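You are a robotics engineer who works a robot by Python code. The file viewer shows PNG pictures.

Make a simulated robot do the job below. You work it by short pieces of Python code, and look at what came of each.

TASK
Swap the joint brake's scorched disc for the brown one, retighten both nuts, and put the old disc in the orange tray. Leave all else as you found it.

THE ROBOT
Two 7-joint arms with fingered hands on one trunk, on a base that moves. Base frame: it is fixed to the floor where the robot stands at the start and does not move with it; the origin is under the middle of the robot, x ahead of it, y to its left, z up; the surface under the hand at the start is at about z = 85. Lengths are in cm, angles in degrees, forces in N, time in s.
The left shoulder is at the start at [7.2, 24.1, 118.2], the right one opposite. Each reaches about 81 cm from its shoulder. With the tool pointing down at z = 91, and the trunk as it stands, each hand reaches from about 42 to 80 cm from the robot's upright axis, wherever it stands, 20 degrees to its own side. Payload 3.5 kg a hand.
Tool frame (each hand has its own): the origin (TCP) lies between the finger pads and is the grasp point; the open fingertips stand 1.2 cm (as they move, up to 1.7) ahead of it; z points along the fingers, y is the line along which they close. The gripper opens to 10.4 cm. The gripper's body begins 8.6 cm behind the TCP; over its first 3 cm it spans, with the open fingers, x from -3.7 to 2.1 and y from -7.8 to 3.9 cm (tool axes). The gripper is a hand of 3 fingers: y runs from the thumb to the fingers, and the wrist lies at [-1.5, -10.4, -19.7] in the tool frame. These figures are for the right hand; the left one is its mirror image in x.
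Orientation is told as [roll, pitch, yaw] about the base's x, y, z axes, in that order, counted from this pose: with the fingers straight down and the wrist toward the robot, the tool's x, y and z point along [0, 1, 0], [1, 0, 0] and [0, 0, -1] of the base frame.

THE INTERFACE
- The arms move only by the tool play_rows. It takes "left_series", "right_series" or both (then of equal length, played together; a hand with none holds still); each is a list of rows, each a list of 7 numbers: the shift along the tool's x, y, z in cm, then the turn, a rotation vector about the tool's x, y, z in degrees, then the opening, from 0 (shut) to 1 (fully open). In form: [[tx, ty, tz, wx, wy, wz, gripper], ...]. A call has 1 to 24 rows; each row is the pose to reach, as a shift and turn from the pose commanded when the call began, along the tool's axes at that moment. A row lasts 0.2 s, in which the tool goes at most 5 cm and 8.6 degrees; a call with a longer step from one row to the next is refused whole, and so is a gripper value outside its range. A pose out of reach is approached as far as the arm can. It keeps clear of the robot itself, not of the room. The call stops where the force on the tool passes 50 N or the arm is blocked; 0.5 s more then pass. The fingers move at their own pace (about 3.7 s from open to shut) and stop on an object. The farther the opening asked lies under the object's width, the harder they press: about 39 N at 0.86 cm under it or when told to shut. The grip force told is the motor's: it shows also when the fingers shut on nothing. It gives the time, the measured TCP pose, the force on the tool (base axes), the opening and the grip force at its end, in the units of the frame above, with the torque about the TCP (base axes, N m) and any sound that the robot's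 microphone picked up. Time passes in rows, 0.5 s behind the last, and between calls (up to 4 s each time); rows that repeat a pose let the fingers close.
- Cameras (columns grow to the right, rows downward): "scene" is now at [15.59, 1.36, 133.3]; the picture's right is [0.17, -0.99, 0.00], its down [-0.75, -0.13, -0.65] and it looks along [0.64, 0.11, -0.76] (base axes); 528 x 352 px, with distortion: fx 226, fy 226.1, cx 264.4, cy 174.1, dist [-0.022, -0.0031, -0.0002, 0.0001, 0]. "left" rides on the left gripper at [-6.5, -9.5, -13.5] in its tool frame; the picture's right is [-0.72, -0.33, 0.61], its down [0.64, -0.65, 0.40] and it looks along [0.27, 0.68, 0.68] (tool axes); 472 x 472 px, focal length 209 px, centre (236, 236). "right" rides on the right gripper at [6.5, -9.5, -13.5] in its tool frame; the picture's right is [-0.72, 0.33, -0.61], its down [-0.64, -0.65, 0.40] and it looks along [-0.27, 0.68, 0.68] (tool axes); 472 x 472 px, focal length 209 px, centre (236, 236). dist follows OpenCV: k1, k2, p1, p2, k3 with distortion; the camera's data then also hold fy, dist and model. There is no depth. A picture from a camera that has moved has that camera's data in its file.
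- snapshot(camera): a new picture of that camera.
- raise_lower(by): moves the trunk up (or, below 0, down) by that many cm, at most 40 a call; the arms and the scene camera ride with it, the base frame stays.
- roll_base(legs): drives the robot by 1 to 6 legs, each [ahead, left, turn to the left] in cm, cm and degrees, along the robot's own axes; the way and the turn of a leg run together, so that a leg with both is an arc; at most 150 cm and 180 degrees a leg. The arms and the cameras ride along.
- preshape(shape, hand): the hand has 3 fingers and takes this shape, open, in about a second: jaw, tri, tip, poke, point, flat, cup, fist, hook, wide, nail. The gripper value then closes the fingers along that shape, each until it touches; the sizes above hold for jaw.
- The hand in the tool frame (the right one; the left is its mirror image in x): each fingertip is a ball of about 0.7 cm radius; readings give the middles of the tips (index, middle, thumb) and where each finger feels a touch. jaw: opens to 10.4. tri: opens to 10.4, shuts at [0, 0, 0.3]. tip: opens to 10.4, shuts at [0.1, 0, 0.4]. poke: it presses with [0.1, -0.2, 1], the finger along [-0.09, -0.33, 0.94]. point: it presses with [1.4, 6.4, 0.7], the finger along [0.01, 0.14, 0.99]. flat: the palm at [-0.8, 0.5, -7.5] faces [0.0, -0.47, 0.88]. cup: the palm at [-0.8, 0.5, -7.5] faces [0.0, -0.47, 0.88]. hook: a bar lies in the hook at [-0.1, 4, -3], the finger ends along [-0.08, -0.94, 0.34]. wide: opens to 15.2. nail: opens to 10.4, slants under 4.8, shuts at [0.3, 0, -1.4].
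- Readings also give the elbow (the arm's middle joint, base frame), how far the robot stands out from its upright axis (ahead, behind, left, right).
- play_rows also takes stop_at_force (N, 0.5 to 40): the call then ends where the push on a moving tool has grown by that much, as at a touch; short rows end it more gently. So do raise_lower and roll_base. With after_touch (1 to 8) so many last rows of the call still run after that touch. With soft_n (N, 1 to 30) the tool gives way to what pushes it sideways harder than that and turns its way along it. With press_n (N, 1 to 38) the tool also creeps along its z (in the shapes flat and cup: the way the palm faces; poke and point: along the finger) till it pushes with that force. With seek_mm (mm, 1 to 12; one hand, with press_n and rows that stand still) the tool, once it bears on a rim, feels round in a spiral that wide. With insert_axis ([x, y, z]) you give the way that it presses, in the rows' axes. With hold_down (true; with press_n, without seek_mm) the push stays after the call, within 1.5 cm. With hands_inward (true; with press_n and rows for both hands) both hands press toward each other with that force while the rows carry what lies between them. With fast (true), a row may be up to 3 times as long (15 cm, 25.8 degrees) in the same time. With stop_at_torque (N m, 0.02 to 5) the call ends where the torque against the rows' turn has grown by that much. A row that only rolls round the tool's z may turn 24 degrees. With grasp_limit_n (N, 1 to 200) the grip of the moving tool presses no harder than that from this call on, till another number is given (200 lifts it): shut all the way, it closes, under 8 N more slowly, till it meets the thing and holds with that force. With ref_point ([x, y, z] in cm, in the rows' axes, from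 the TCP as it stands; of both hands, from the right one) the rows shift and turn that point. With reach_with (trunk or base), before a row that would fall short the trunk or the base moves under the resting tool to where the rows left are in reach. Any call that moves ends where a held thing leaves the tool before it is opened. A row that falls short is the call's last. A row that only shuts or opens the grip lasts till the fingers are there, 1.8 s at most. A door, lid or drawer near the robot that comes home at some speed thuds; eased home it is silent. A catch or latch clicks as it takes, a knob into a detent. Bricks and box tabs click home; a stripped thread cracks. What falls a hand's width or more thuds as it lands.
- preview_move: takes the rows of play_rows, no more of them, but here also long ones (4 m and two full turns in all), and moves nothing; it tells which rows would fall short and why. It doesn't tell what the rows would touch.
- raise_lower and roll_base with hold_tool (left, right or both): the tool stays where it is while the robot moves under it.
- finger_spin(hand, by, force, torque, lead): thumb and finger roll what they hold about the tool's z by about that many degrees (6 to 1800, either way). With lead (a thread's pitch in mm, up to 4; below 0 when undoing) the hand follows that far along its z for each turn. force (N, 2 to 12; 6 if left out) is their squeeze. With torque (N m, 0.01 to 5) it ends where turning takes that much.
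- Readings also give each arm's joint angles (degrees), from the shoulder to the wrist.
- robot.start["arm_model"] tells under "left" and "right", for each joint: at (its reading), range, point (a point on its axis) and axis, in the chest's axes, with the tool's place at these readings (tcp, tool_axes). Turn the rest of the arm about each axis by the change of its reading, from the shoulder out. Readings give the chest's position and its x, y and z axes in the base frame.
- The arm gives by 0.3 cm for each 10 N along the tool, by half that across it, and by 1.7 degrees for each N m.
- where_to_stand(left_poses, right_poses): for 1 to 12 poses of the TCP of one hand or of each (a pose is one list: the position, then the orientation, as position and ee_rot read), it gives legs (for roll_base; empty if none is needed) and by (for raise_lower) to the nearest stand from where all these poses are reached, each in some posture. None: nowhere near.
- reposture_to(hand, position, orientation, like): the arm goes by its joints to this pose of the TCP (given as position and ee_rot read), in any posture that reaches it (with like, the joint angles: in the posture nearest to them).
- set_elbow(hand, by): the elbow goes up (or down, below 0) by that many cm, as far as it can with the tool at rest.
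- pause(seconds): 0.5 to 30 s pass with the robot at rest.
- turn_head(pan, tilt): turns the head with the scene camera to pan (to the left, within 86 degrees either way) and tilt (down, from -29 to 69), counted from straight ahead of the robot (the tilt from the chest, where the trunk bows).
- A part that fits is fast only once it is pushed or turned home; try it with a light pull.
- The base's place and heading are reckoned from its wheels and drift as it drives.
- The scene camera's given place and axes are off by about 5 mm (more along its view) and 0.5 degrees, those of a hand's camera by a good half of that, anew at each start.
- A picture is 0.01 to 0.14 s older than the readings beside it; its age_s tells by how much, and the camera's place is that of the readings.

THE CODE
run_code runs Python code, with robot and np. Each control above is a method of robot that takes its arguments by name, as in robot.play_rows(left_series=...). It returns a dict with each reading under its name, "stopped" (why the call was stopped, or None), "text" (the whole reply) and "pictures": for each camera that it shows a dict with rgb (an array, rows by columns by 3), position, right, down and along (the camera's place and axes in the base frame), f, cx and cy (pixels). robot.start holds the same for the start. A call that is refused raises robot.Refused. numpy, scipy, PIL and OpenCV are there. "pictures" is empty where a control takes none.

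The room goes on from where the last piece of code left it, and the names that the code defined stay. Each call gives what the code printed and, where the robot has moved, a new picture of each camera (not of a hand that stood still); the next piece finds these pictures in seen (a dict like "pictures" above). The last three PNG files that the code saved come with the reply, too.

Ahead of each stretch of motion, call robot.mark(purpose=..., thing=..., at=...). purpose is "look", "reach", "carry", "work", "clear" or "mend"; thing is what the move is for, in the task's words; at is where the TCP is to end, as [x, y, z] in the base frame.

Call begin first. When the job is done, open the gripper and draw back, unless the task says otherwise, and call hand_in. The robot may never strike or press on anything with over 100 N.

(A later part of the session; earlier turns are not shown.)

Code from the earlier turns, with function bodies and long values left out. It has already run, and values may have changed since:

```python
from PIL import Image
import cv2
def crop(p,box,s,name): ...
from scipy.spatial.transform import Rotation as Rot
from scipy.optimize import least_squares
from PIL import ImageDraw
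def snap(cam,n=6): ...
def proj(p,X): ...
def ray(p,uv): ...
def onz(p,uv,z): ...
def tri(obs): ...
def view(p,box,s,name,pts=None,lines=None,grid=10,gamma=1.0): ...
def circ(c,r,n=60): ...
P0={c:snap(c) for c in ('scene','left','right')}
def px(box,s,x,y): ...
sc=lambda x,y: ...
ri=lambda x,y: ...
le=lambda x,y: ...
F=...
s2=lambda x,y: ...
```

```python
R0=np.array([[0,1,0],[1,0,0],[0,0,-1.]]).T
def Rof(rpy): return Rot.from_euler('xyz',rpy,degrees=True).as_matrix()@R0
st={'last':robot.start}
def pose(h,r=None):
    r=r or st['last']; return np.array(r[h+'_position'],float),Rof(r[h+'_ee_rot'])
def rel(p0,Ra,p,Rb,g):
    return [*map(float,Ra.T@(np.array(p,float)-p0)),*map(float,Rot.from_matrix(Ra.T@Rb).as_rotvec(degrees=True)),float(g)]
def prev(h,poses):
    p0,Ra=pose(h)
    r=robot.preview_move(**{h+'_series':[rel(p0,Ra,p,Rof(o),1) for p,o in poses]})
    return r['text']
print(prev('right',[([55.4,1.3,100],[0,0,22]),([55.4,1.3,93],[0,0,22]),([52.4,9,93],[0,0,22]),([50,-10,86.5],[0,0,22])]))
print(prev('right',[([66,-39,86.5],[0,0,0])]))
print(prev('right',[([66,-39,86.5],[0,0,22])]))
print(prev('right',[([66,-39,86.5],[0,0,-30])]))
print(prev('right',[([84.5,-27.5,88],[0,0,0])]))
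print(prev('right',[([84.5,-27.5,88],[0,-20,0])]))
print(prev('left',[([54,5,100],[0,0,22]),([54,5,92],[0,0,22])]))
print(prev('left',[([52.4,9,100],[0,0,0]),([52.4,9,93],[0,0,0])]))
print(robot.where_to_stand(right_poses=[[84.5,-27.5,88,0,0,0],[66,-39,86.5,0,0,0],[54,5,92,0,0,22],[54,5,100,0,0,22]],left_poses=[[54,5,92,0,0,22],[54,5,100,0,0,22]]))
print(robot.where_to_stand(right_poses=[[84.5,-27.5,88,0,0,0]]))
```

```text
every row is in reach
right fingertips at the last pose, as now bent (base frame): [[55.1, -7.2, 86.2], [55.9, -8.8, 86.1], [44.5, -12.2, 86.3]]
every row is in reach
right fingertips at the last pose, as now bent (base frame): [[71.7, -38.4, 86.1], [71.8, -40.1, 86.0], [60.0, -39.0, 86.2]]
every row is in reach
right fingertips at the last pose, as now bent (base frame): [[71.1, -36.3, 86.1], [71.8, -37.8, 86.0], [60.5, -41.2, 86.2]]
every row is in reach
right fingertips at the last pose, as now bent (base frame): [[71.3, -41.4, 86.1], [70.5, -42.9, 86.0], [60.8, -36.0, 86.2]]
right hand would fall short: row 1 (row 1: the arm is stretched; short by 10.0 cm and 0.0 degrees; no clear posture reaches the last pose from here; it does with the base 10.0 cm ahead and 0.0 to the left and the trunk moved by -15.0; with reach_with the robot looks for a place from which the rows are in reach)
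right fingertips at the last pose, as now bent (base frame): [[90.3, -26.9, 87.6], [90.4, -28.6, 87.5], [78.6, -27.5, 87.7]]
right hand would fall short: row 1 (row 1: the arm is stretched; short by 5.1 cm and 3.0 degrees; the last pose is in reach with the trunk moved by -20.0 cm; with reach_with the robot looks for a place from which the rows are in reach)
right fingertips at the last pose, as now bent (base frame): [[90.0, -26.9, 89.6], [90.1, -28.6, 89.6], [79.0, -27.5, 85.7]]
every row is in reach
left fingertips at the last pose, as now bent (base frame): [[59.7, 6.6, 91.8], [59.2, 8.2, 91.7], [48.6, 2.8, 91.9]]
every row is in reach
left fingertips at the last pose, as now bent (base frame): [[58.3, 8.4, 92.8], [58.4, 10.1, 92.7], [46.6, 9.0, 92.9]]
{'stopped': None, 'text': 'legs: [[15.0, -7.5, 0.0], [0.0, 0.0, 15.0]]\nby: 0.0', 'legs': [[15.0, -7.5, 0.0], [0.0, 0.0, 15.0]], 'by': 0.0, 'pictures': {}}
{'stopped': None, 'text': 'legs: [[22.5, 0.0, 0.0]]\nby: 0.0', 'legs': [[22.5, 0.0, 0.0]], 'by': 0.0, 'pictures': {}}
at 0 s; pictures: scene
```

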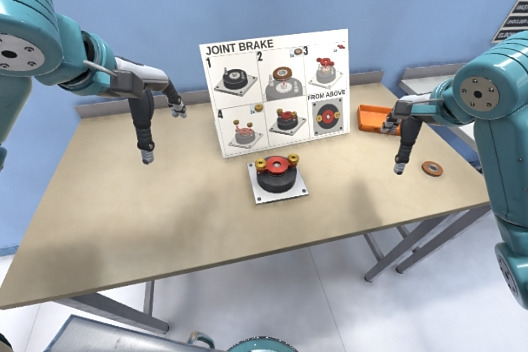

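```python
def tr(p,o,b):
    c,s=np.cos(np.radians(b[2])),np.sin(np.radians(b[2])); d=np.array(p[:2])-b[:2]
    return [c*d[0]+s*d[1]+.19,-s*d[0]+c*d[1]+.06,p[2]],[o[0],o[1],o[2]-b[2]]
for b in ([6,-9,22.6],[7,-7,22.6],[5,-12,22.6],[8,-10,22.6]):
    b=np.array(b); print(b)
    for h,p,o in [('right',[86,-27.5,87],[0,0,0]),('right',[86,-27.5,87],[0,0,10]),('right',[66,-39,86.3],[0,0,-10]),('right',[66,-39,86.3],[0,0,50]),('right',[55.4,1.3,93],[0,0,22.6]),('right',[52.4,9,100],[0,0,22.6]),('right',[52.4,9,93],[0,0,60]),('left',[54,5,92],[0,0,22.6]),('left',[54,5,99],[0,0,22.6]),('left',[52.4,9,99],[0,0,0])]:
        print('  ',h,p,o,prev(h,[tr(p,o,b)]).split('\n')[0][:200])
```

```text
[ 6.  -9.  22.6]
   right [86, -27.5, 87] [0, 0, 0] every row is in reach
   right [86, -27.5, 87] [0, 0, 10] every row is in reach
   right [66, -39, 86.3] [0, 0, -10] every row is in reach
   right [66, -39, 86.3] [0, 0, 50] every row is in reach
   right [55.4, 1.3, 93] [0, 0, 22.6] every row is in reach
   right [52.4, 9, 100] [0, 0, 22.6] every row is in reach
   right [52.4, 9, 93] [0, 0, 60] every row is in reach
   left [54, 5, 92] [0, 0, 22.6] every row is in reach
   left [54, 5, 99] [0, 0, 22.6] every row is in reach
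   left [52.4, 9, 99] [0, 0, 0] every row is in reach
[ 7.  -7.  22.6]
   right [86, -27.5, 87] [0, 0, 0] every row is in reach
   right [86, -27.5, 87] [0, 0, 10] every row is in reach
   right [66, -39, 86.3] [0, 0, -10] every row is in reach
   right [66, -39, 86.3] [0, 0, 50] every row is in reach
   right [55.4, 1.3, 93] [0, 0, 22.6] every row is in reach
   right [52.4, 9, 100] [0, 0, 22.6] every row is in reach
   right [52.4, 9, 93] [0, 0, 60] every row is in reach
   left [54, 5, 92] [0, 0, 22.6] every row is in reach
   left [54, 5, 99] [0, 0, 22.6] every row is in reach
   left [52.4, 9, 99] [0, 0, 0] every row is in reach
[  5.  -12.   22.6]
   right [86, -27.5, 87] [0, 0, 0] every row is in reach
   right [86, -27.5, 87] [0, 0, 10] every row is in reach
   right [66, -39, 86.3] [0, 0, -10] every row is in reach
   right [66, -39, 86.3] [0, 0, 50] every row is in reach
   right [55.4, 1.3, 93] [0, 0, 22.6] every row is in reach
   right [52.4, 9, 100] [0, 0, 22.6] every row is in reach
   right [52.4, 9, 93] [0, 0, 60] every row is in reach
   left [54, 5, 92] [0, 0, 22.6] every row is in reach
   left [54, 5, 99] [0, 0, 22.6] every row is in reach
   left [52.4, 9, 99] [0, 0, 0] every row is in reach
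[  8.  -10.   22.6]
   right [86, -27.5, 87] [0, 0, 0] every row is in reach
   right [86, -27.5, 87] [0, 0, 10] every row is in reach
   right [66, -39, 86.3] [0, 0, -10] every row is in reach
   right [66, -39, 86.3] [0, 0, 50] every row is in reach
   right [55.4, 1.3, 93] [0, 0, 22.6] every row is in reach
   right [52.4, 9, 100] [0, 0, 22.6] every row is in reach
   right [52.4, 9, 93] [0, 0, 60] every row is in reach
   left [54, 5, 92] [0, 0, 22.6] every row is in reach
   left [54, 5, 99] [0, 0, 22.6] every row is in reach
   left [52.4, 9, 99] [0, 0, 0] every row is in reach
at 0 s; pictures: scene
```

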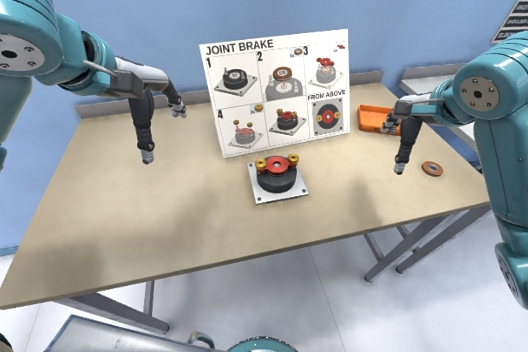

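```python
def done(r,show=True,keys=None):
    st['last']=r
    if show: print(r['text'])
    return r
robot.mark(purpose='reach',thing='the joint brake (stand square to the bench, with tray and brown disc in reach)',at=[61.5,-7.4,102.8])
r=done(robot.roll_base(legs=[[4.5,-12,22.6]]))
```

```text
time: 1.7
left_position: [35.8, 26.77, 108.83]
left_ee_rot: [0.0, 0.0, 23.0]
left_ft_force: [0.4, -0.1, -0.5]
left_moment: [-0.02, -0.01, -0.01]
left_opening: 10.37
left_finger_force: 0.0
left_shape: jaw
left_fingertips: [[-0.61, 5.81, 0.36], [1.11, 5.88, 0.41], [-0.04, -5.96, 0.22]]
left_joint angles: [73.3, 51.0, -33.5, 138.6, 66.7, -115.2, 63.9]
left_elbow: [12.78, 42.21, 111.91]
right_position: [61.39, -6.84, 102.77]
right_ee_rot: [0.0, 0.0, 23.1]
right_ft_force: [0.6, 0.2, 0.1]
right_moment: [0.0, 0.04, 0.01]
right_opening: 10.38
right_finger_force: 0.1
right_shape: jaw
right_fingertips: [[0.58, 5.81, 0.3], [-1.07, 5.93, 0.4], [-0.01, -5.91, 0.21]]
right_joint angles: [58.6, 24.1, -29.1, 118.1, 30.5, -115.2, 40.1]
right_elbow: [48.34, -31.08, 102.03]
trunk travel left (down, up): [-27.9, 47.5]
robot x, y, heading: [6.62, -11.13, 22.9]
stands out: [59.4, 24.0, 53.8, 42.1]
chest position: [11.4, -8.75, 118.47]
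chest axes: [[0.9103, 0.3878, -0.1444], [-0.392, 0.92, -0.0001], [0.1328, 0.0567, 0.9895]]
head pan, tilt: [9.8, 49.3]
at 2 s; pictures: scene, right, left
```

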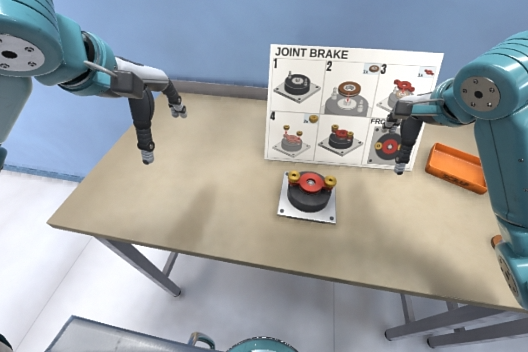

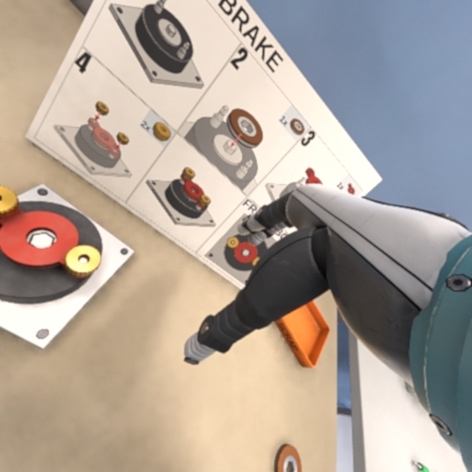

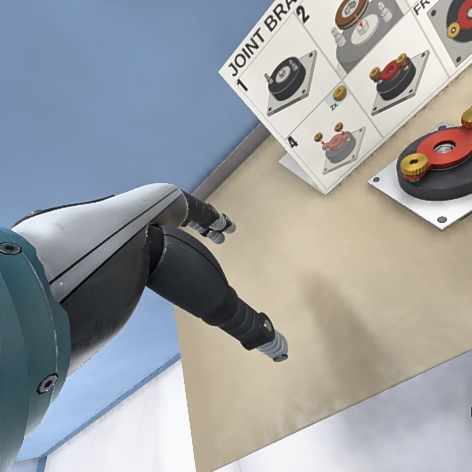

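```python
P1={c:snap(c) for c in ('scene','left','right')}
view(P1['scene'],(270,160,345,230),14,'a.png')
view(P1['right'],(0,175,140,355),7,'b.png')
view(P1['left'],(360,100,472,235),9,'c.png')
for c in P1: print(c,{k:v for k,v in P1[c].items() if k!='rgb'})
```

```text
scene {'position': array([ 20.51,  -3.36, 133.31]), 'right': array([ 5.429e-01, -8.398e-01,  2.000e-04]), 'down': array([-0.6365, -0.4116, -0.6522]), 'along': array([ 0.5478,  0.354 , -0.758 ]), 'f': 226.0, 'cx': 264.4, 'cy': 174.1, 'fy': 226.1, 'dist': array([-0.022 , -0.0031, -0.0002,  0.0001,  0.    ]), 'model': 'radial', 'age_s': 0.047}
left {'position': array([ 29.4 ,  17.08, 122.5 ]), 'right': array([-0.0181, -0.7898, -0.6132]), 'down': array([-0.8519,  0.3332, -0.4041]), 'along': array([ 0.5234,  0.5151, -0.6788]), 'f': 209.2, 'cx': 236.0, 'cy': 236.0, 'age_s': 0.045}
right {'position': array([ 50.2 ,  -4.5 , 116.08]), 'right': array([ 0.5825, -0.5329,  0.6138]), 'down': array([-0.3473, -0.8459, -0.4048]), 'along': array([ 0.7349,  0.0226, -0.6778]), 'f': 209.2, 'cx': 236.0, 'cy': 236.0, 'age_s': 0.044}
at 2 s; pictures: a.png, b.png, c.png
```

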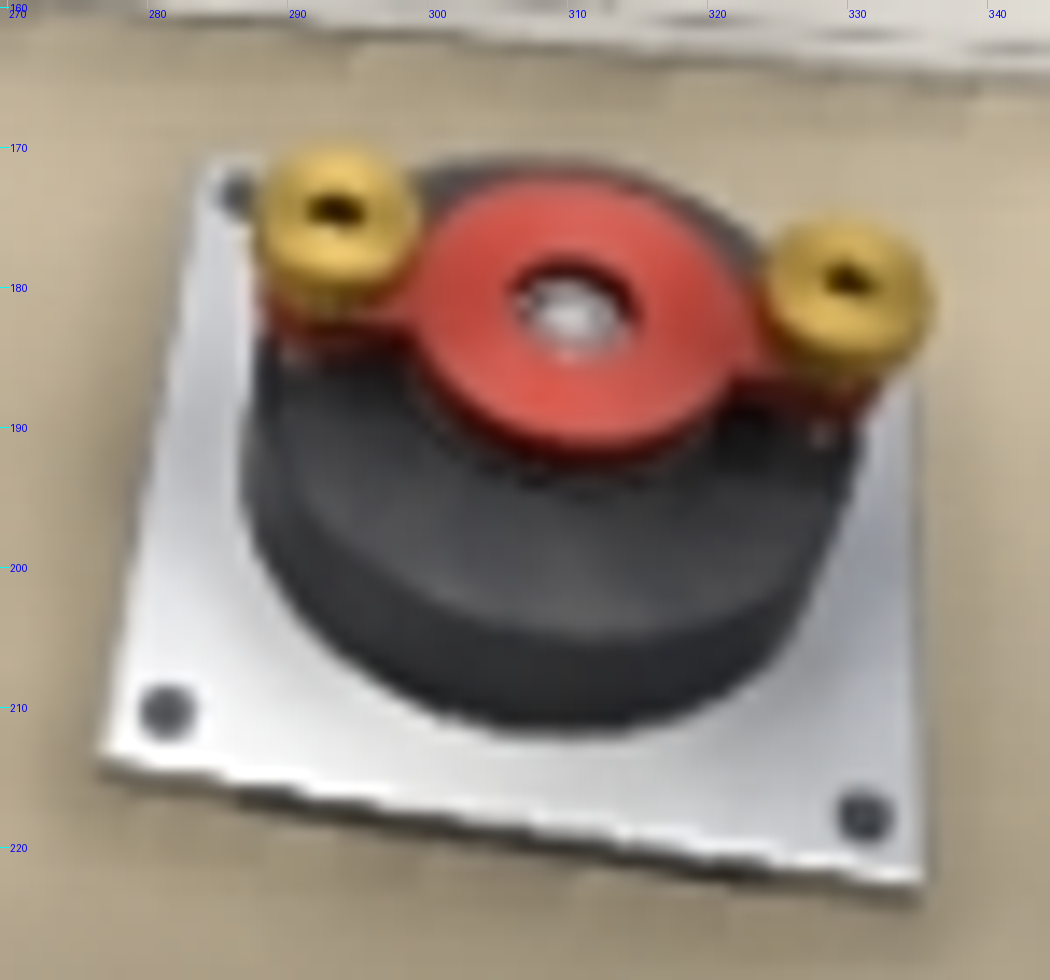

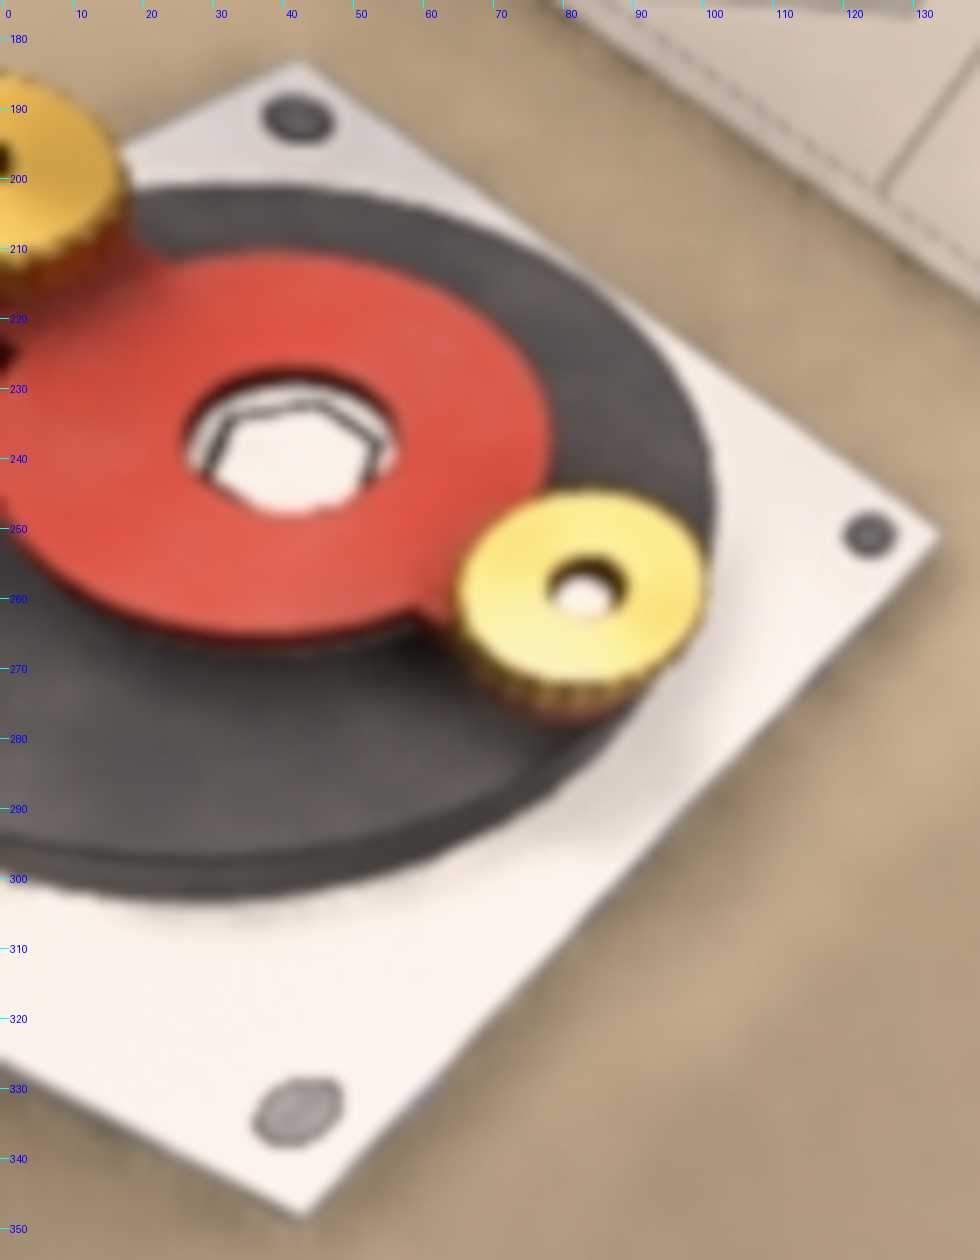

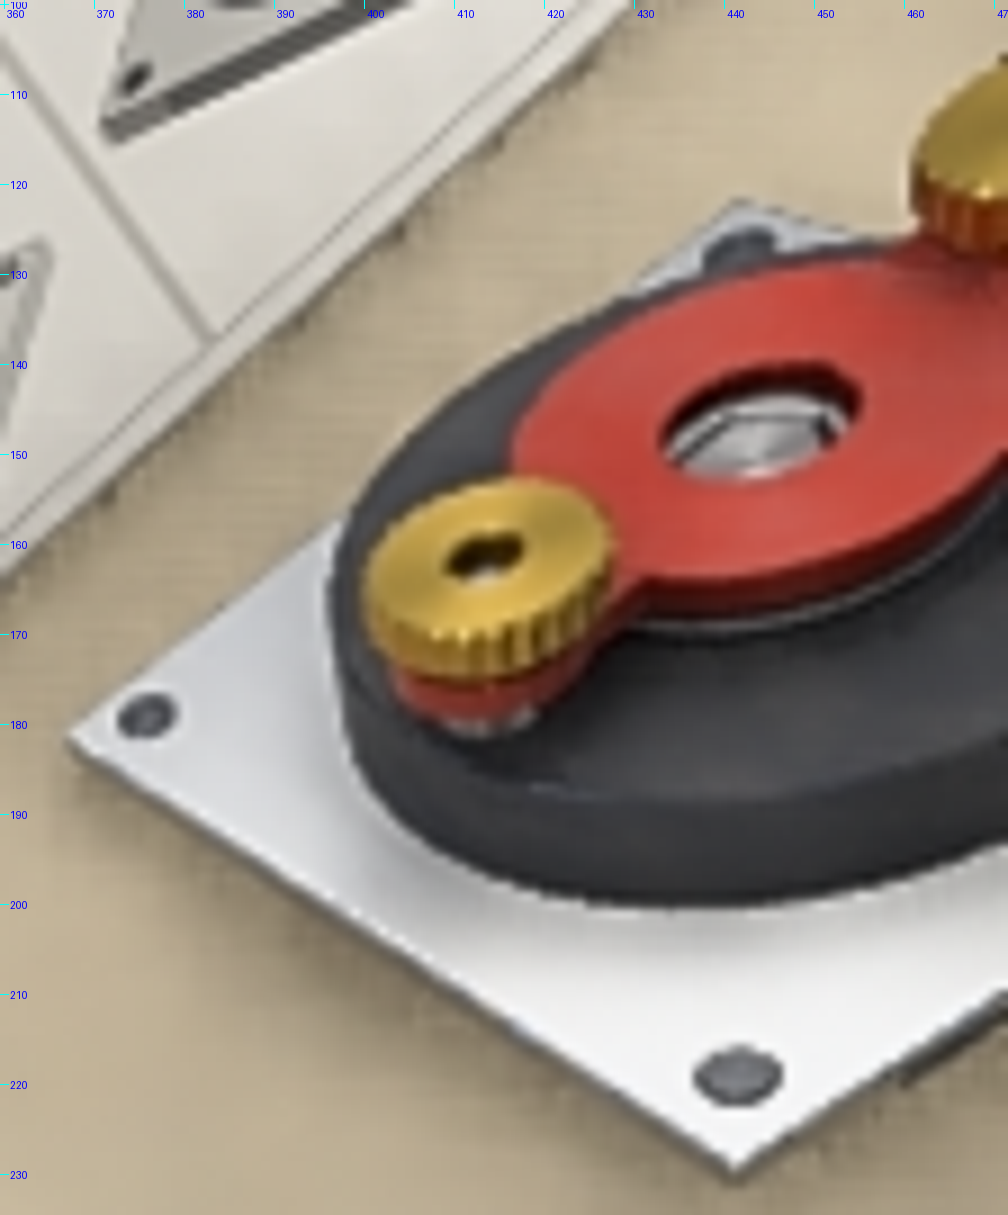

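```python
OBS=[]  # (cam, epoch, pic, name, uv)
for k,o in F.items():
    for p,uv in o:
        c=[c for c in P0 if P0[c] is p][0]; OBS.append((c,0,p,k,uv))
def add(c,p,box,s,d,ep=1):
    for k,(x,y) in d.items(): OBS.append((c,ep,p,k,px(box,s,x,y)))
add('scene',P1['scene'],(270,160),14,dict(nutL=(337,210),nutR=(848,281),hole=(575,303),sNL=(167,712),sNR=(864,817),sFL=(240,193),cNL=(98,756),cNR=(926,884),cFL=(201,154)))
add('right',P1['right'],(0,175),7,dict(nutR=(587,586),hole=(291,440),sFL=(298,119),sFR=(870,535),sNR=(298,1112),cFL=(299,58),cFR=(944,535),cNR=(303,1219)))
add('left',P1['left'],(360,100),9,dict(nutL=(485,557),hole=(760,421),sFL=(147,715),sNL=(738,1076),cFL=(66,737),cNL=(734,1172),cFR=(738,197)))
CAMS=['scene','left','right']
def corr(p,c6):
    A=np.stack([p['right'],p['down'],p['along']],1); q=dict(p)
    q['position']=p['position']+A@c6[:3]; B=A@Rot.from_rotvec(np.radians(c6[3:])).as_matrix()
    q['right'],q['down'],q['along']=B.T; return q
def model(m):
    cx,cy,th,s,zs,c,zc,a,zn,zh=m[:10]; t=np.radians(th)
    f=np.array([np.cos(t),np.sin(t),0]); l=np.array([-np.sin(t),np.cos(t),0]); C=np.array([cx,cy,0]); Z=np.array([0,0,1.])
    M={'nutL':C+a*l+zn*Z,'nutR':C-a*l+zn*Z,'hole':C+zh*Z}
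    for n,(i,j) in dict(NL=(-1,1),NR=(-1,-1),FL=(1,1),FR=(1,-1)).items():
        M['s'+n]=C+s*(i*f+j*l)+zs*Z; M['c'+n]=C+c*(i*f+j*l)+zc*Z
    return M
EXTRA=[] # (cam,pic,X known,uv,sigma)
def fit():
    pics={id(o[2]):0 for o in OBS}; pics={k:i for i,k in enumerate(pics)}
    def res(x):
        M=model(x[:10]); cc={c:x[10+6*i:16+6*i] for i,c in enumerate(CAMS)}; od=x[28:31]; pp=x[31:].reshape(-1,6); R=[]
        cache={}
        for c,ep,p,k,uv in OBS:
            X=M[k]
            if ep==0: X=Rot.from_euler('z',od[2],degrees=True).apply(X)+[od[0],od[1],0]
            if id(p) not in cache: cache[id(p)]=corr(p,cc[c]+pp[pics[id(p)]])
            R+=list((proj(cache[id(p)],X)[0]-uv)/(0.5 if k[0]=='c' else 0.25))
        for c,p,X,uv,sg in EXTRA: R+=list((proj(corr(p,cc[c]),X)[0]-uv)/sg)
        R+=list(cc['scene']/[.4,.4,.7,.4,.4,.4])+list(cc['left']/[.2,.2,.3,.25,.25,.25])+list(cc['right']/[.2,.2,.3,.25,.25,.25])+list(od/[.4,.4,.5])
        R+=list((pp/[.03,.03,.03,.05,.05,.05]).ravel())
        return np.array(R)
    x0=np.r_[54,5,22.6,5.8,86.7,6.8,86.4,4.1,93.3,92,np.zeros(21+6*len(pics))]
    s=least_squares(res,x0); cov=np.linalg.inv(s.jac.T@s.jac); sd=np.sqrt(np.diag(cov))
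    print('cost',s.cost*2,len(OBS)*2); print('model',s.x[:10].round(2)); print('sd   ',sd[:10].round(2))
    for i,c in enumerate(CAMS): print(c,s.x[10+6*i:16+6*i].round(2),sd[10+6*i:16+6*i].round(2))
    print('odo',s.x[28:31].round(2))
    return s.x[:10],{c:s.x[10+6*i:16+6*i] for i,c in enumerate(CAMS)}
m,CC=fit()
for h,n,box in (('right','a.png',(170,195,300,375)),('left','b.png',(172,195,302,375))):
    p0,Ra=pose(h); tips=p0+np.array(st['last'][h+'_fingertips'])@Ra.T
    pc=corr(P1[h],CC[h])
    def sph(pc,X,r=0.7):
        d=X-pc['position']; d/=np.linalg.norm(d); a=np.cross(d,[0,0,1]); a/=np.linalg.norm(a); b=np.cross(d,a); t=np.linspace(0,6.284,40)[:,None]
        return X+r*(np.cos(t)*a+np.sin(t)*b)
    view(pc,box,7,n,pts=tips,lines=[sph(pc,X) for X in tips])
```

```text
cost 48.48024404513414 98
model [53.9   5.63 22.84  5.87 86.18  6.91 85.92  4.18 92.92 91.26]
sd    [0.25 0.16 0.18 0.06 0.42 0.07 0.43 0.04 0.36 0.37]
scene [-0.25  0.34  0.12 -0.44 -0.05 -0.02] [0.24 0.25 0.3  0.23 0.23 0.19]
left [ 0.01 -0.03  0.1  -0.27  0.02 -0.12] [0.17 0.17 0.2  0.16 0.14 0.16]
right [ 0.09 -0.02 -0.08 -0.32  0.01  0.01] [0.17 0.16 0.25 0.15 0.14 0.15]
odo [ 0.08 -0.05 -0.36]
at 2 s; pictures: a.png, b.png
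```

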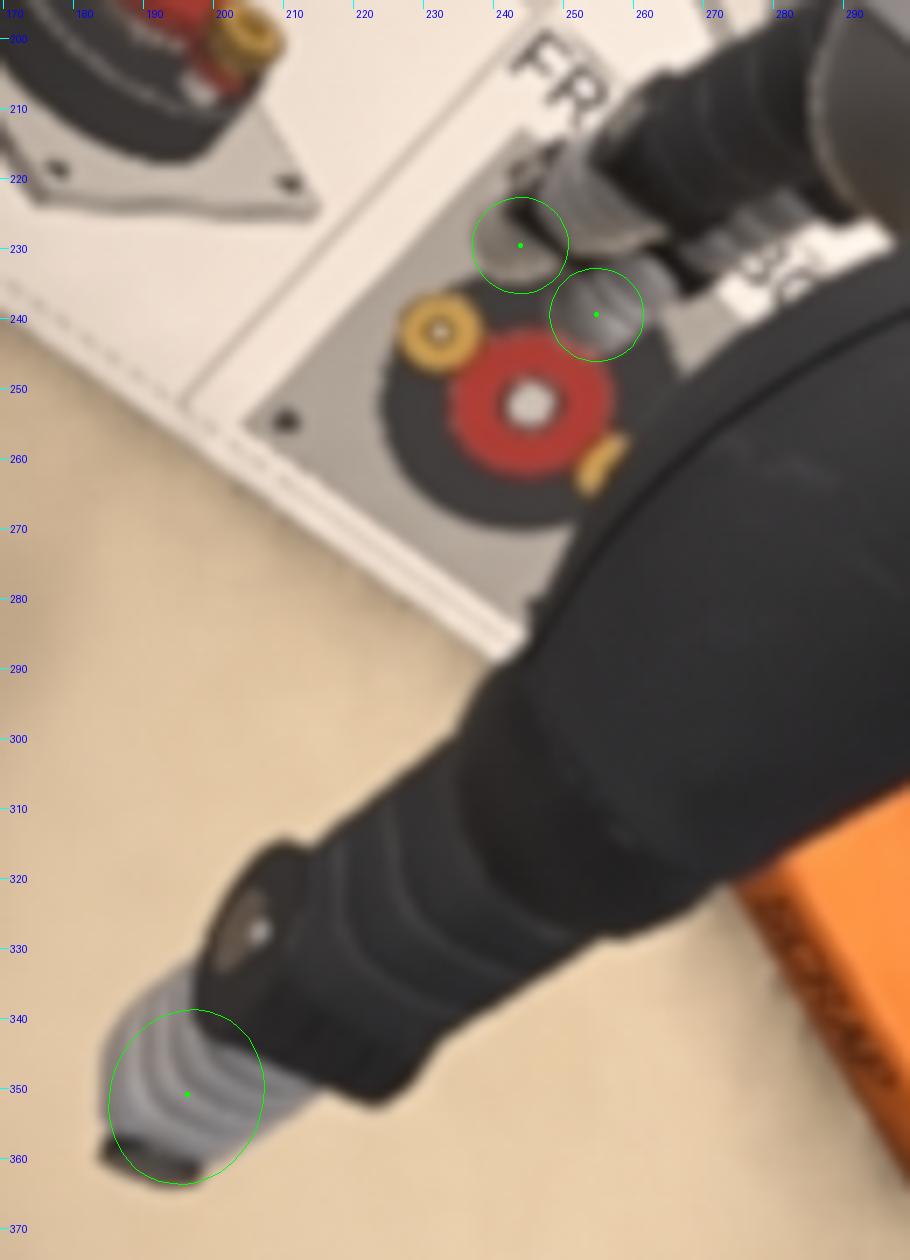

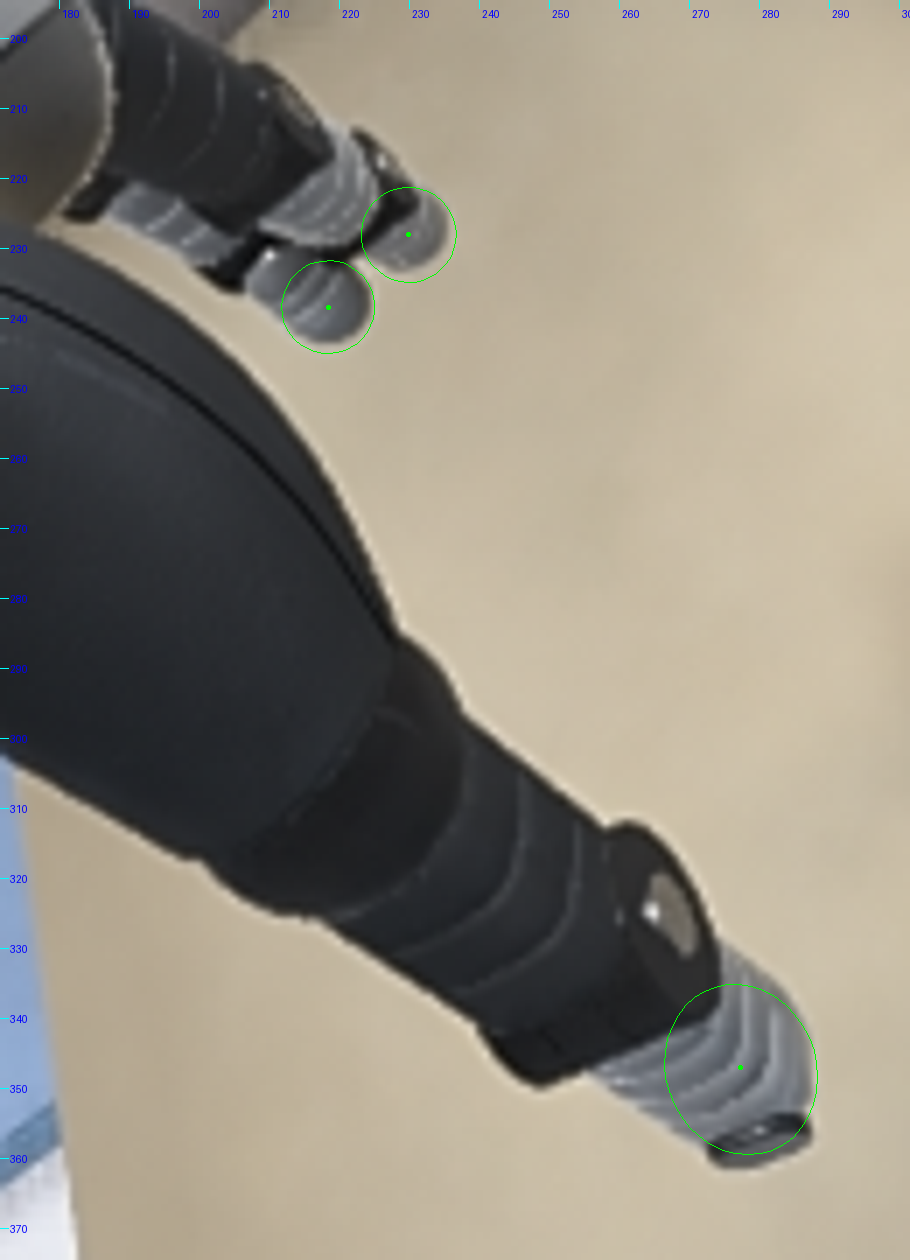

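```python
p0,Ra=pose('left'); tl=p0+np.array(st['last']['left_fingertips'])@Ra.T
p0,Ra=pose('right',robot.start); trr=p0+np.array(robot.start['right_fingertips'])@Ra.T
EXTRA[:]=[('left',P1['left'],tl[0],px((172,195),7,407,229),.5),('left',P1['left'],tl[1],px((172,195),7,326,301),.5),
('right',P0['right'],trr[0],px((200,150),8,347,627),.5),('right',P0['right'],trr[1],px((200,150),8,438,710),.5)]
m,CC=fit(); M=model(m)
print({k:v.round(2) for k,v in M.items()})
C=lambda c,p: corr(p,CC[c])
Z=np.array([0,0,1.])
L=[circ(M['nutR'],1.3),circ(M['nutR']-1.0*Z,1.3),circ(M['nutL'],1.3),circ(M['nutL']-1.0*Z,1.3),circ(M['hole'],2.75),circ(M['hole']-.5*Z,2.75),circ(M['hole'],1.0),circ(M['nutR'],.4),circ(M['nutL'],.4),circ(M['hole']-2*Z,5.1)]
view(C('right',P1['right']),(0,175,140,315),8,'a.png',lines=L)
view(C('left',P1['left']),(380,100,472,210),10,'b.png',lines=L,gamma=.7)
view(C('right',P0['right']),(0,115,105,230),10,'c.png',lines=L,gamma=.7)
hx=[onz(C('right',P1['right']),px((0,175),7,*q),M['hole'][2]-.6) for q in [(208,480),(229,419),(318,401),(387,441)]]
for q in hx: d=q-M['hole']; print(d.round(2),np.hypot(d[0],d[1]).round(2),np.degrees(np.arctan2(d[1],d[0])).round(1))
for a,b in zip(hx,hx[1:]): d=b-a; print(np.degrees(np.arctan2(d[1],d[0]))%60, np.linalg.norm(d))
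```

```text
cost 50.212134426196876 98
model [53.98  5.59 22.87  5.9  85.95  6.94 85.69  4.2  92.72 91.05]
sd    [0.2  0.07 0.14 0.03 0.31 0.04 0.31 0.02 0.27 0.28]
scene [-0.22  0.4   0.04 -0.46 -0.05 -0.04] [0.22 0.23 0.19 0.23 0.22 0.17]
left [ 0.04  0.05  0.11 -0.29  0.01 -0.16] [0.06 0.07 0.19 0.16 0.13 0.11]
right [ 0.13  0.05  0.01 -0.31  0.01 -0.03] [0.06 0.06 0.23 0.14 0.13 0.13]
odo [ 0.07 -0.04 -0.36]
{'nutL': array([52.35,  9.47, 92.72]), 'nutR': array([55.61,  1.72, 92.72]), 'hole': array([53.98,  5.59, 91.05]), 'sNL': array([46.25,  8.74, 85.95]), 'cNL': array([44.89,  9.29, 85.69]), 'sNR': array([50.84, -2.14, 85.95]), 'cNR': array([50.28, -3.5 , 85.69]), 'sFL': array([57.12, 13.32, 85.95]), 'cFL': array([57.68, 14.69, 85.69]), 'sFR': array([61.71,  2.45, 85.95]), 'cFR': array([63.07,  1.9 , 85.69])}
[-0.84 -0.02 -0.6 ] 0.84 -178.5
[-0.32  0.74 -0.6 ] 0.8 113.5
[ 0.62  0.65 -0.6 ] 0.9 46.4
[ 1.06 -0.2  -0.6 ] 1.08 -10.8
55.60944860369437 0.9209689562964395
55.01058993251054 0.9473368619984278
57.23927531487519 0.9653803842939308
at 2 s; pictures: a.png, b.png, c.png
```

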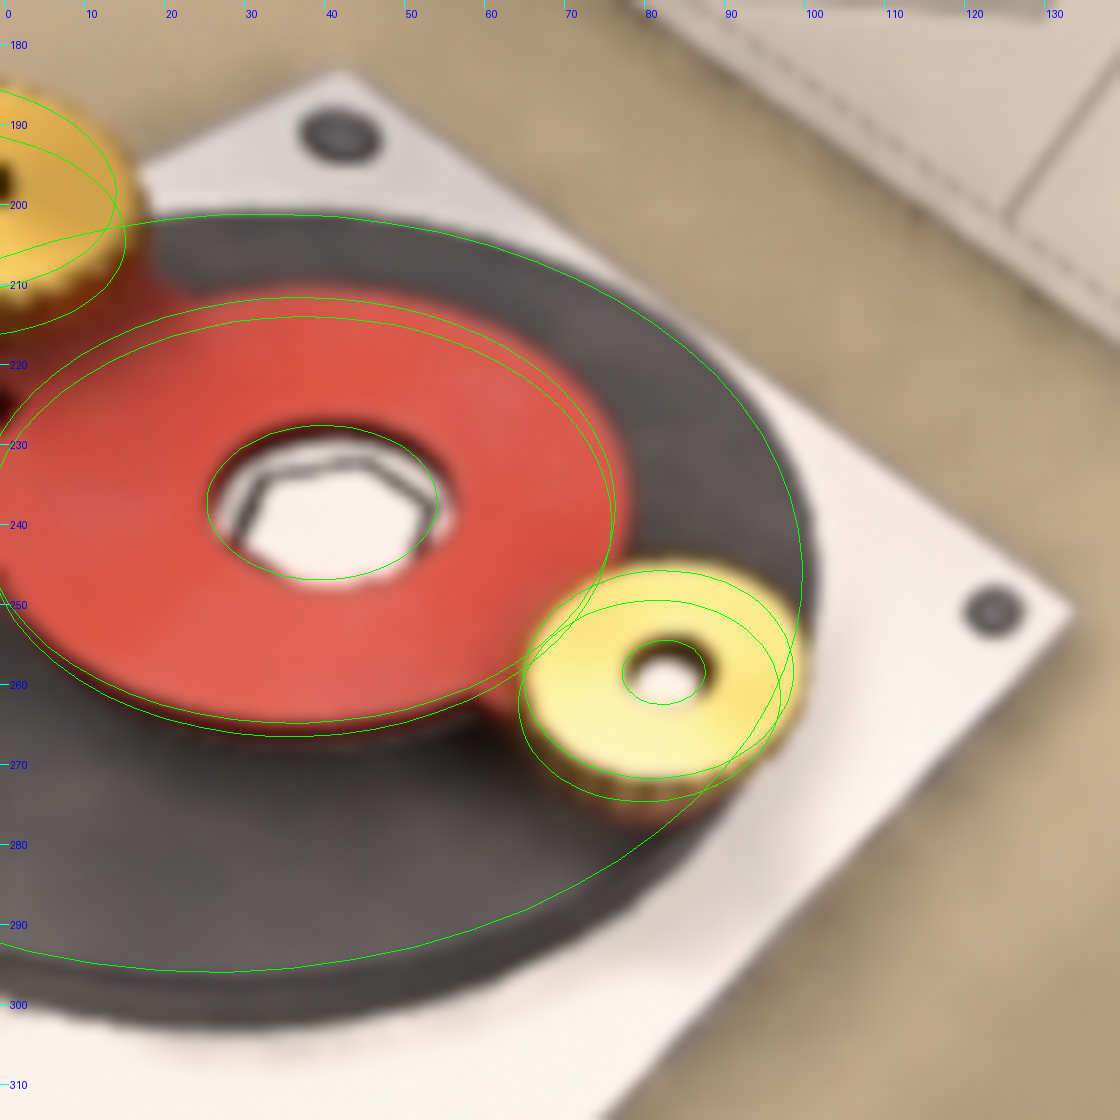

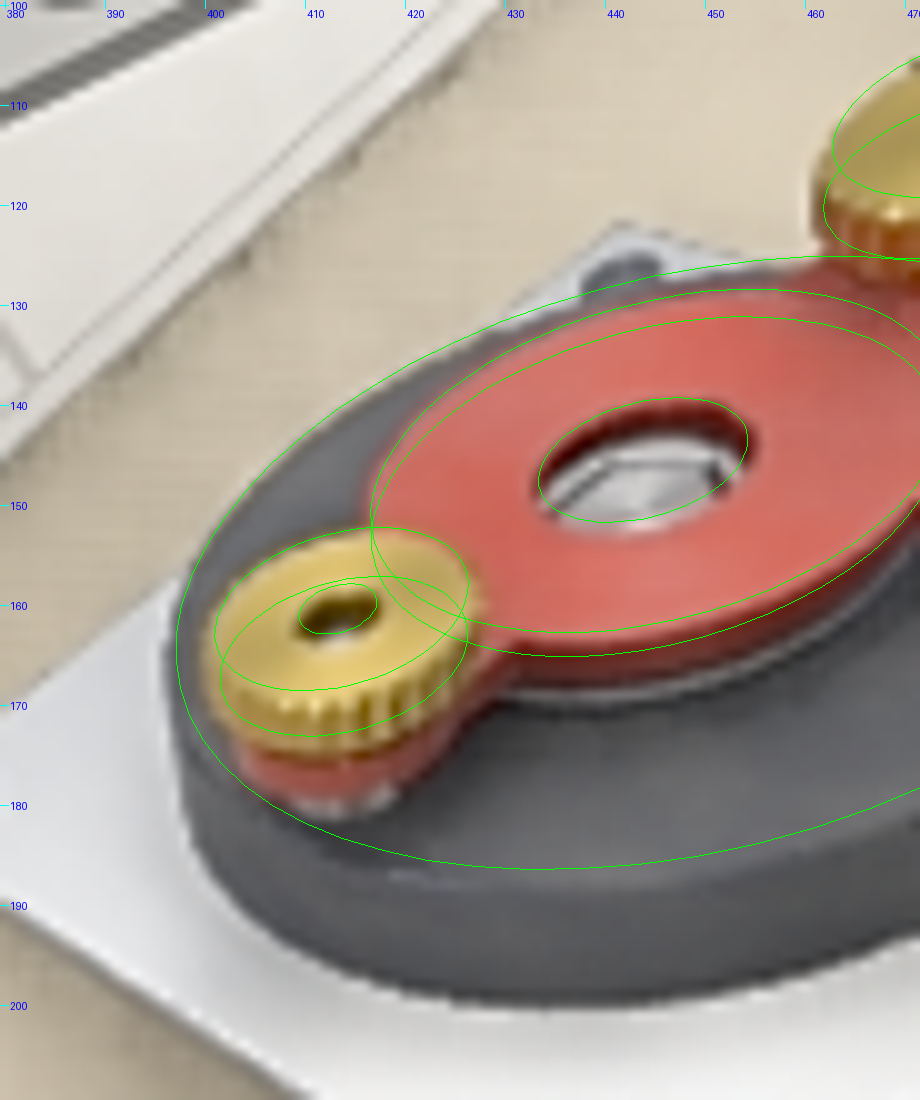

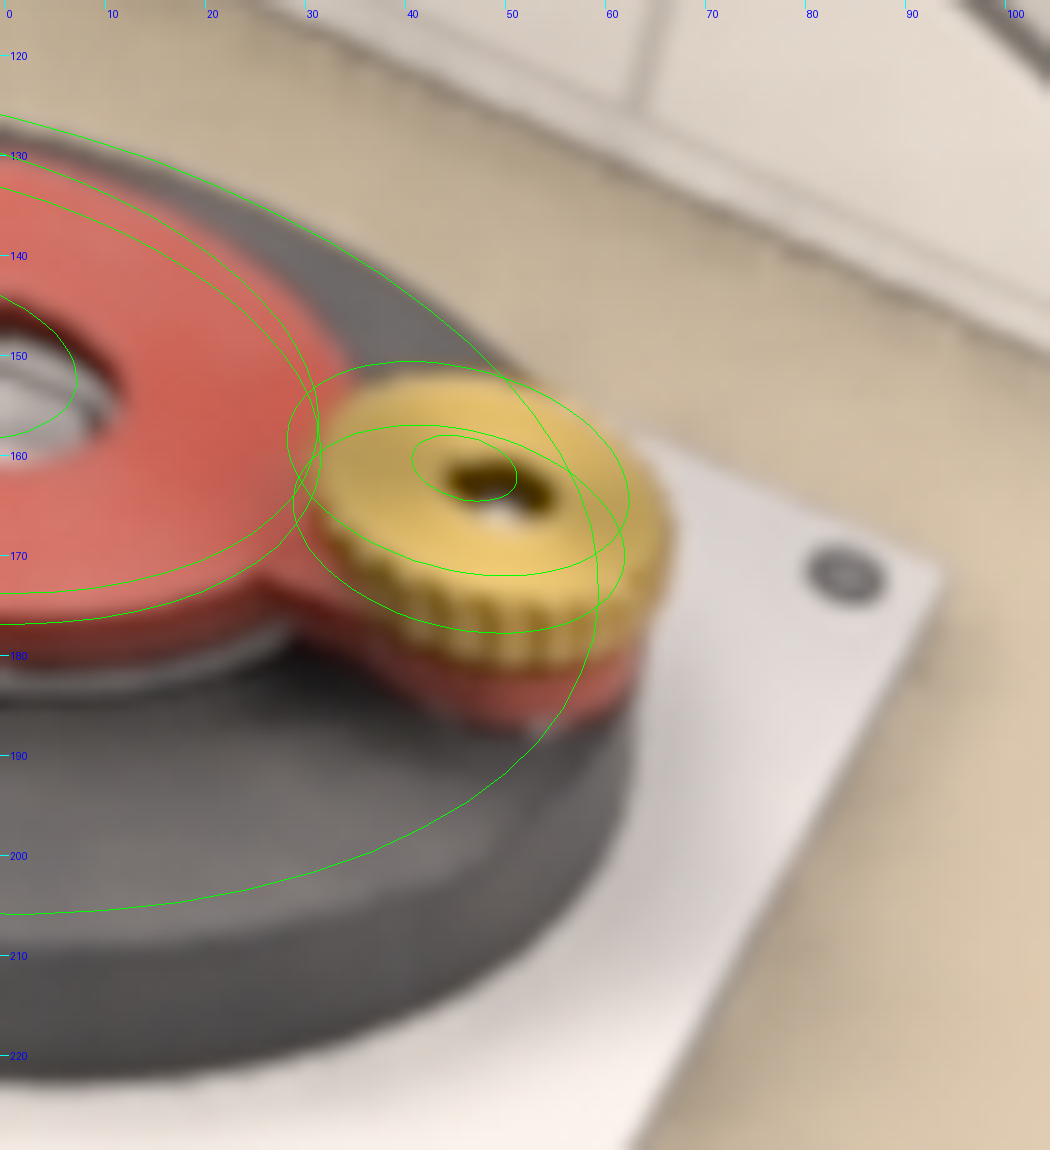

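```python
from scipy.spatial.transform import Slerp
from scipy.interpolate import PchipInterpolator
GR={'left':1.0,'right':1.0}
def rows_for(h,wps,g=None,v=3.0,w=7.0,n=None,gspan=(0,1),start=None):
    # wps: list of (pos,rpy); smooth path with ease in/out
    p0,Ra=start or pose(h)
    Ps=[p0]+[np.array(p,float) for p,_ in wps]; Rs=Rot.from_matrix([Ra]+[Rof(o) for _,o in wps])
    seg=[max(np.linalg.norm(Ps[i+1]-Ps[i])/v,np.degrees((Rs[i].inv()*Rs[i+1]).magnitude())/w,1e-3) for i in range(len(wps))]
    s=np.r_[0,np.cumsum(seg)]; N=n or int(min(24,max(2,np.ceil(s[-1]*1.3))))
    t=np.arange(1,N+1)/N; e=0.5*t+0.5*(3*t*t-2*t**3); u=np.clip(e*s[-1],0,s[-1])
    PP=PchipInterpolator(s,np.array(Ps))(u); RR=Slerp(s,Rs)(u).as_matrix()
    g0=GR[h]; g1=g0 if g is None else g
    gg=g0+(g1-g0)*np.clip((t-gspan[0])/(gspan[1]-gspan[0]),0,1)
    return [rel(p0,Ra,PP[i],RR[i],gg[i]) for i in range(N)]
def brief(r,hs):
    for l in r['text'].split('\n'):
        k=l.split(':')[0]
        if k in('trunk travel left (down, up)','stands out','chest axes','head pan, tilt','chest position','robot x, y, heading'): continue
        if (k.startswith('left_') and 'left' not in hs) or (k.startswith('right_') and 'right' not in hs): continue
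        print(l)
    print('--')
def play(h,rows,show=True,**kw):
    r=robot.play_rows(**{h+'_series':rows},**kw); st['last']=r; GR[h]=rows[-1][6]
    if show: brief(r,[h])
    return r
def go(h,wps,g=None,v=3.0,w=7.0,n=None,gspan=(0,1),hold=0,show=True,**kw):
    rows=rows_for(h,wps,g,v,w,n,gspan); rows+=[rows[-1]]*hold
    return play(h,rows,show,**kw)
YAW=22.9; O=[0,0,YAW]
robot.mark(purpose='reach',thing='right nut',at=[55.6,1.7,92.6])
r=done(robot.preshape(shape='tip',hand='right'),False); brief(r,['right'])
r=go('right',[([55.65,1.6,95.3],O)],g=0.42,v=1.6)
```

```text
time: 2.6
right_position: [61.43, -6.88, 102.75]
right_ee_rot: [0.0, 0.0, 23.1]
right_ft_force: [-0.2, 0.1, 0.4]
right_moment: [-0.03, 0.02, 0.01]
right_opening: 9.82
right_finger_force: 0.0
right_shape: tip
right_fingertips: [[-0.04, 5.76, 0.26], [-0.93, -0.26, -4.11], [-0.01, -5.91, 0.21]]
right_joint angles: [58.5, 24.1, -29.1, 118.1, 30.5, -115.2, 40.1]
right_elbow: [48.44, -31.07, 102.56]
--
time: 5.4
right_position: [55.7, 1.72, 95.3]
right_ee_rot: [0.0, 0.0, 23.1]
right_ft_force: [-0.3, -0.9, 0.5]
right_moment: [0.02, 0.02, 0.0]
right_opening: 4.66
right_finger_force: 6.8
right_shape: tip
right_fingertips: [[-0.04, 2.87, 0.37], [-0.9, -0.34, -4.67], [-0.01, -3.25, 0.26]]
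right_joint angles: [59.5, 19.8, -52.7, 116.0, 24.4, -107.4, 59.4]
right_elbow: [47.93, -28.34, 101.27]
right joints allow a turn about the tool's z of: [110.0, -220.0]
--
at 5 s; pictures: scene, right
```

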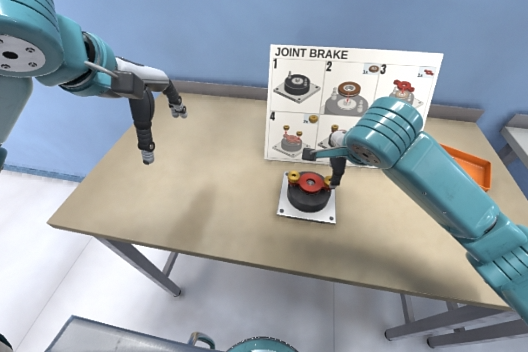

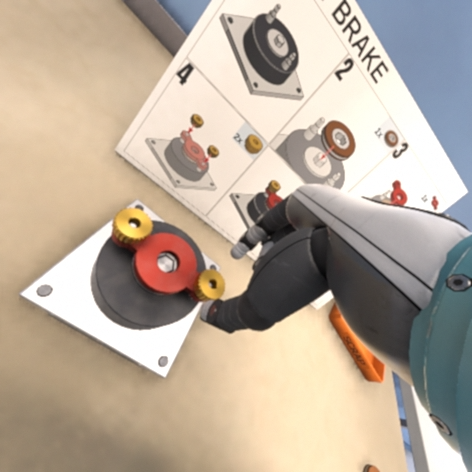

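```python
P2={c:snap(c) for c in ('right','left')}
view(P2['right'],(100,190,270,330),7,'a.png')
view(P2['right'],(10,260,190,390),6,'b.png')
print({k:v for k,v in P2['right'].items() if k!='rgb'})
print({k:v for k,v in P2['left'].items() if k!='rgb'})
view(P2['left'],(360,100,472,235),9,'c.png')
```

```text
{'position': array([ 44.4 ,   3.98, 108.62]), 'right': array([ 0.5826, -0.533 ,  0.6135]), 'down': array([-0.3498, -0.8458, -0.4027]), 'along': array([ 0.7337,  0.0201, -0.6792]), 'f': 209.2, 'cx': 236.0, 'cy': 236.0, 'age_s': 0.04}
{'position': array([ 29.44,  17.04, 122.51]), 'right': array([-0.018 , -0.7898, -0.6132]), 'down': array([-0.852 ,  0.3331, -0.4041]), 'along': array([ 0.5233,  0.5152, -0.6788]), 'f': 209.2, 'cx': 236.0, 'cy': 236.0, 'age_s': 0.04}
at 5 s; pictures: a.png, b.png, c.png
```

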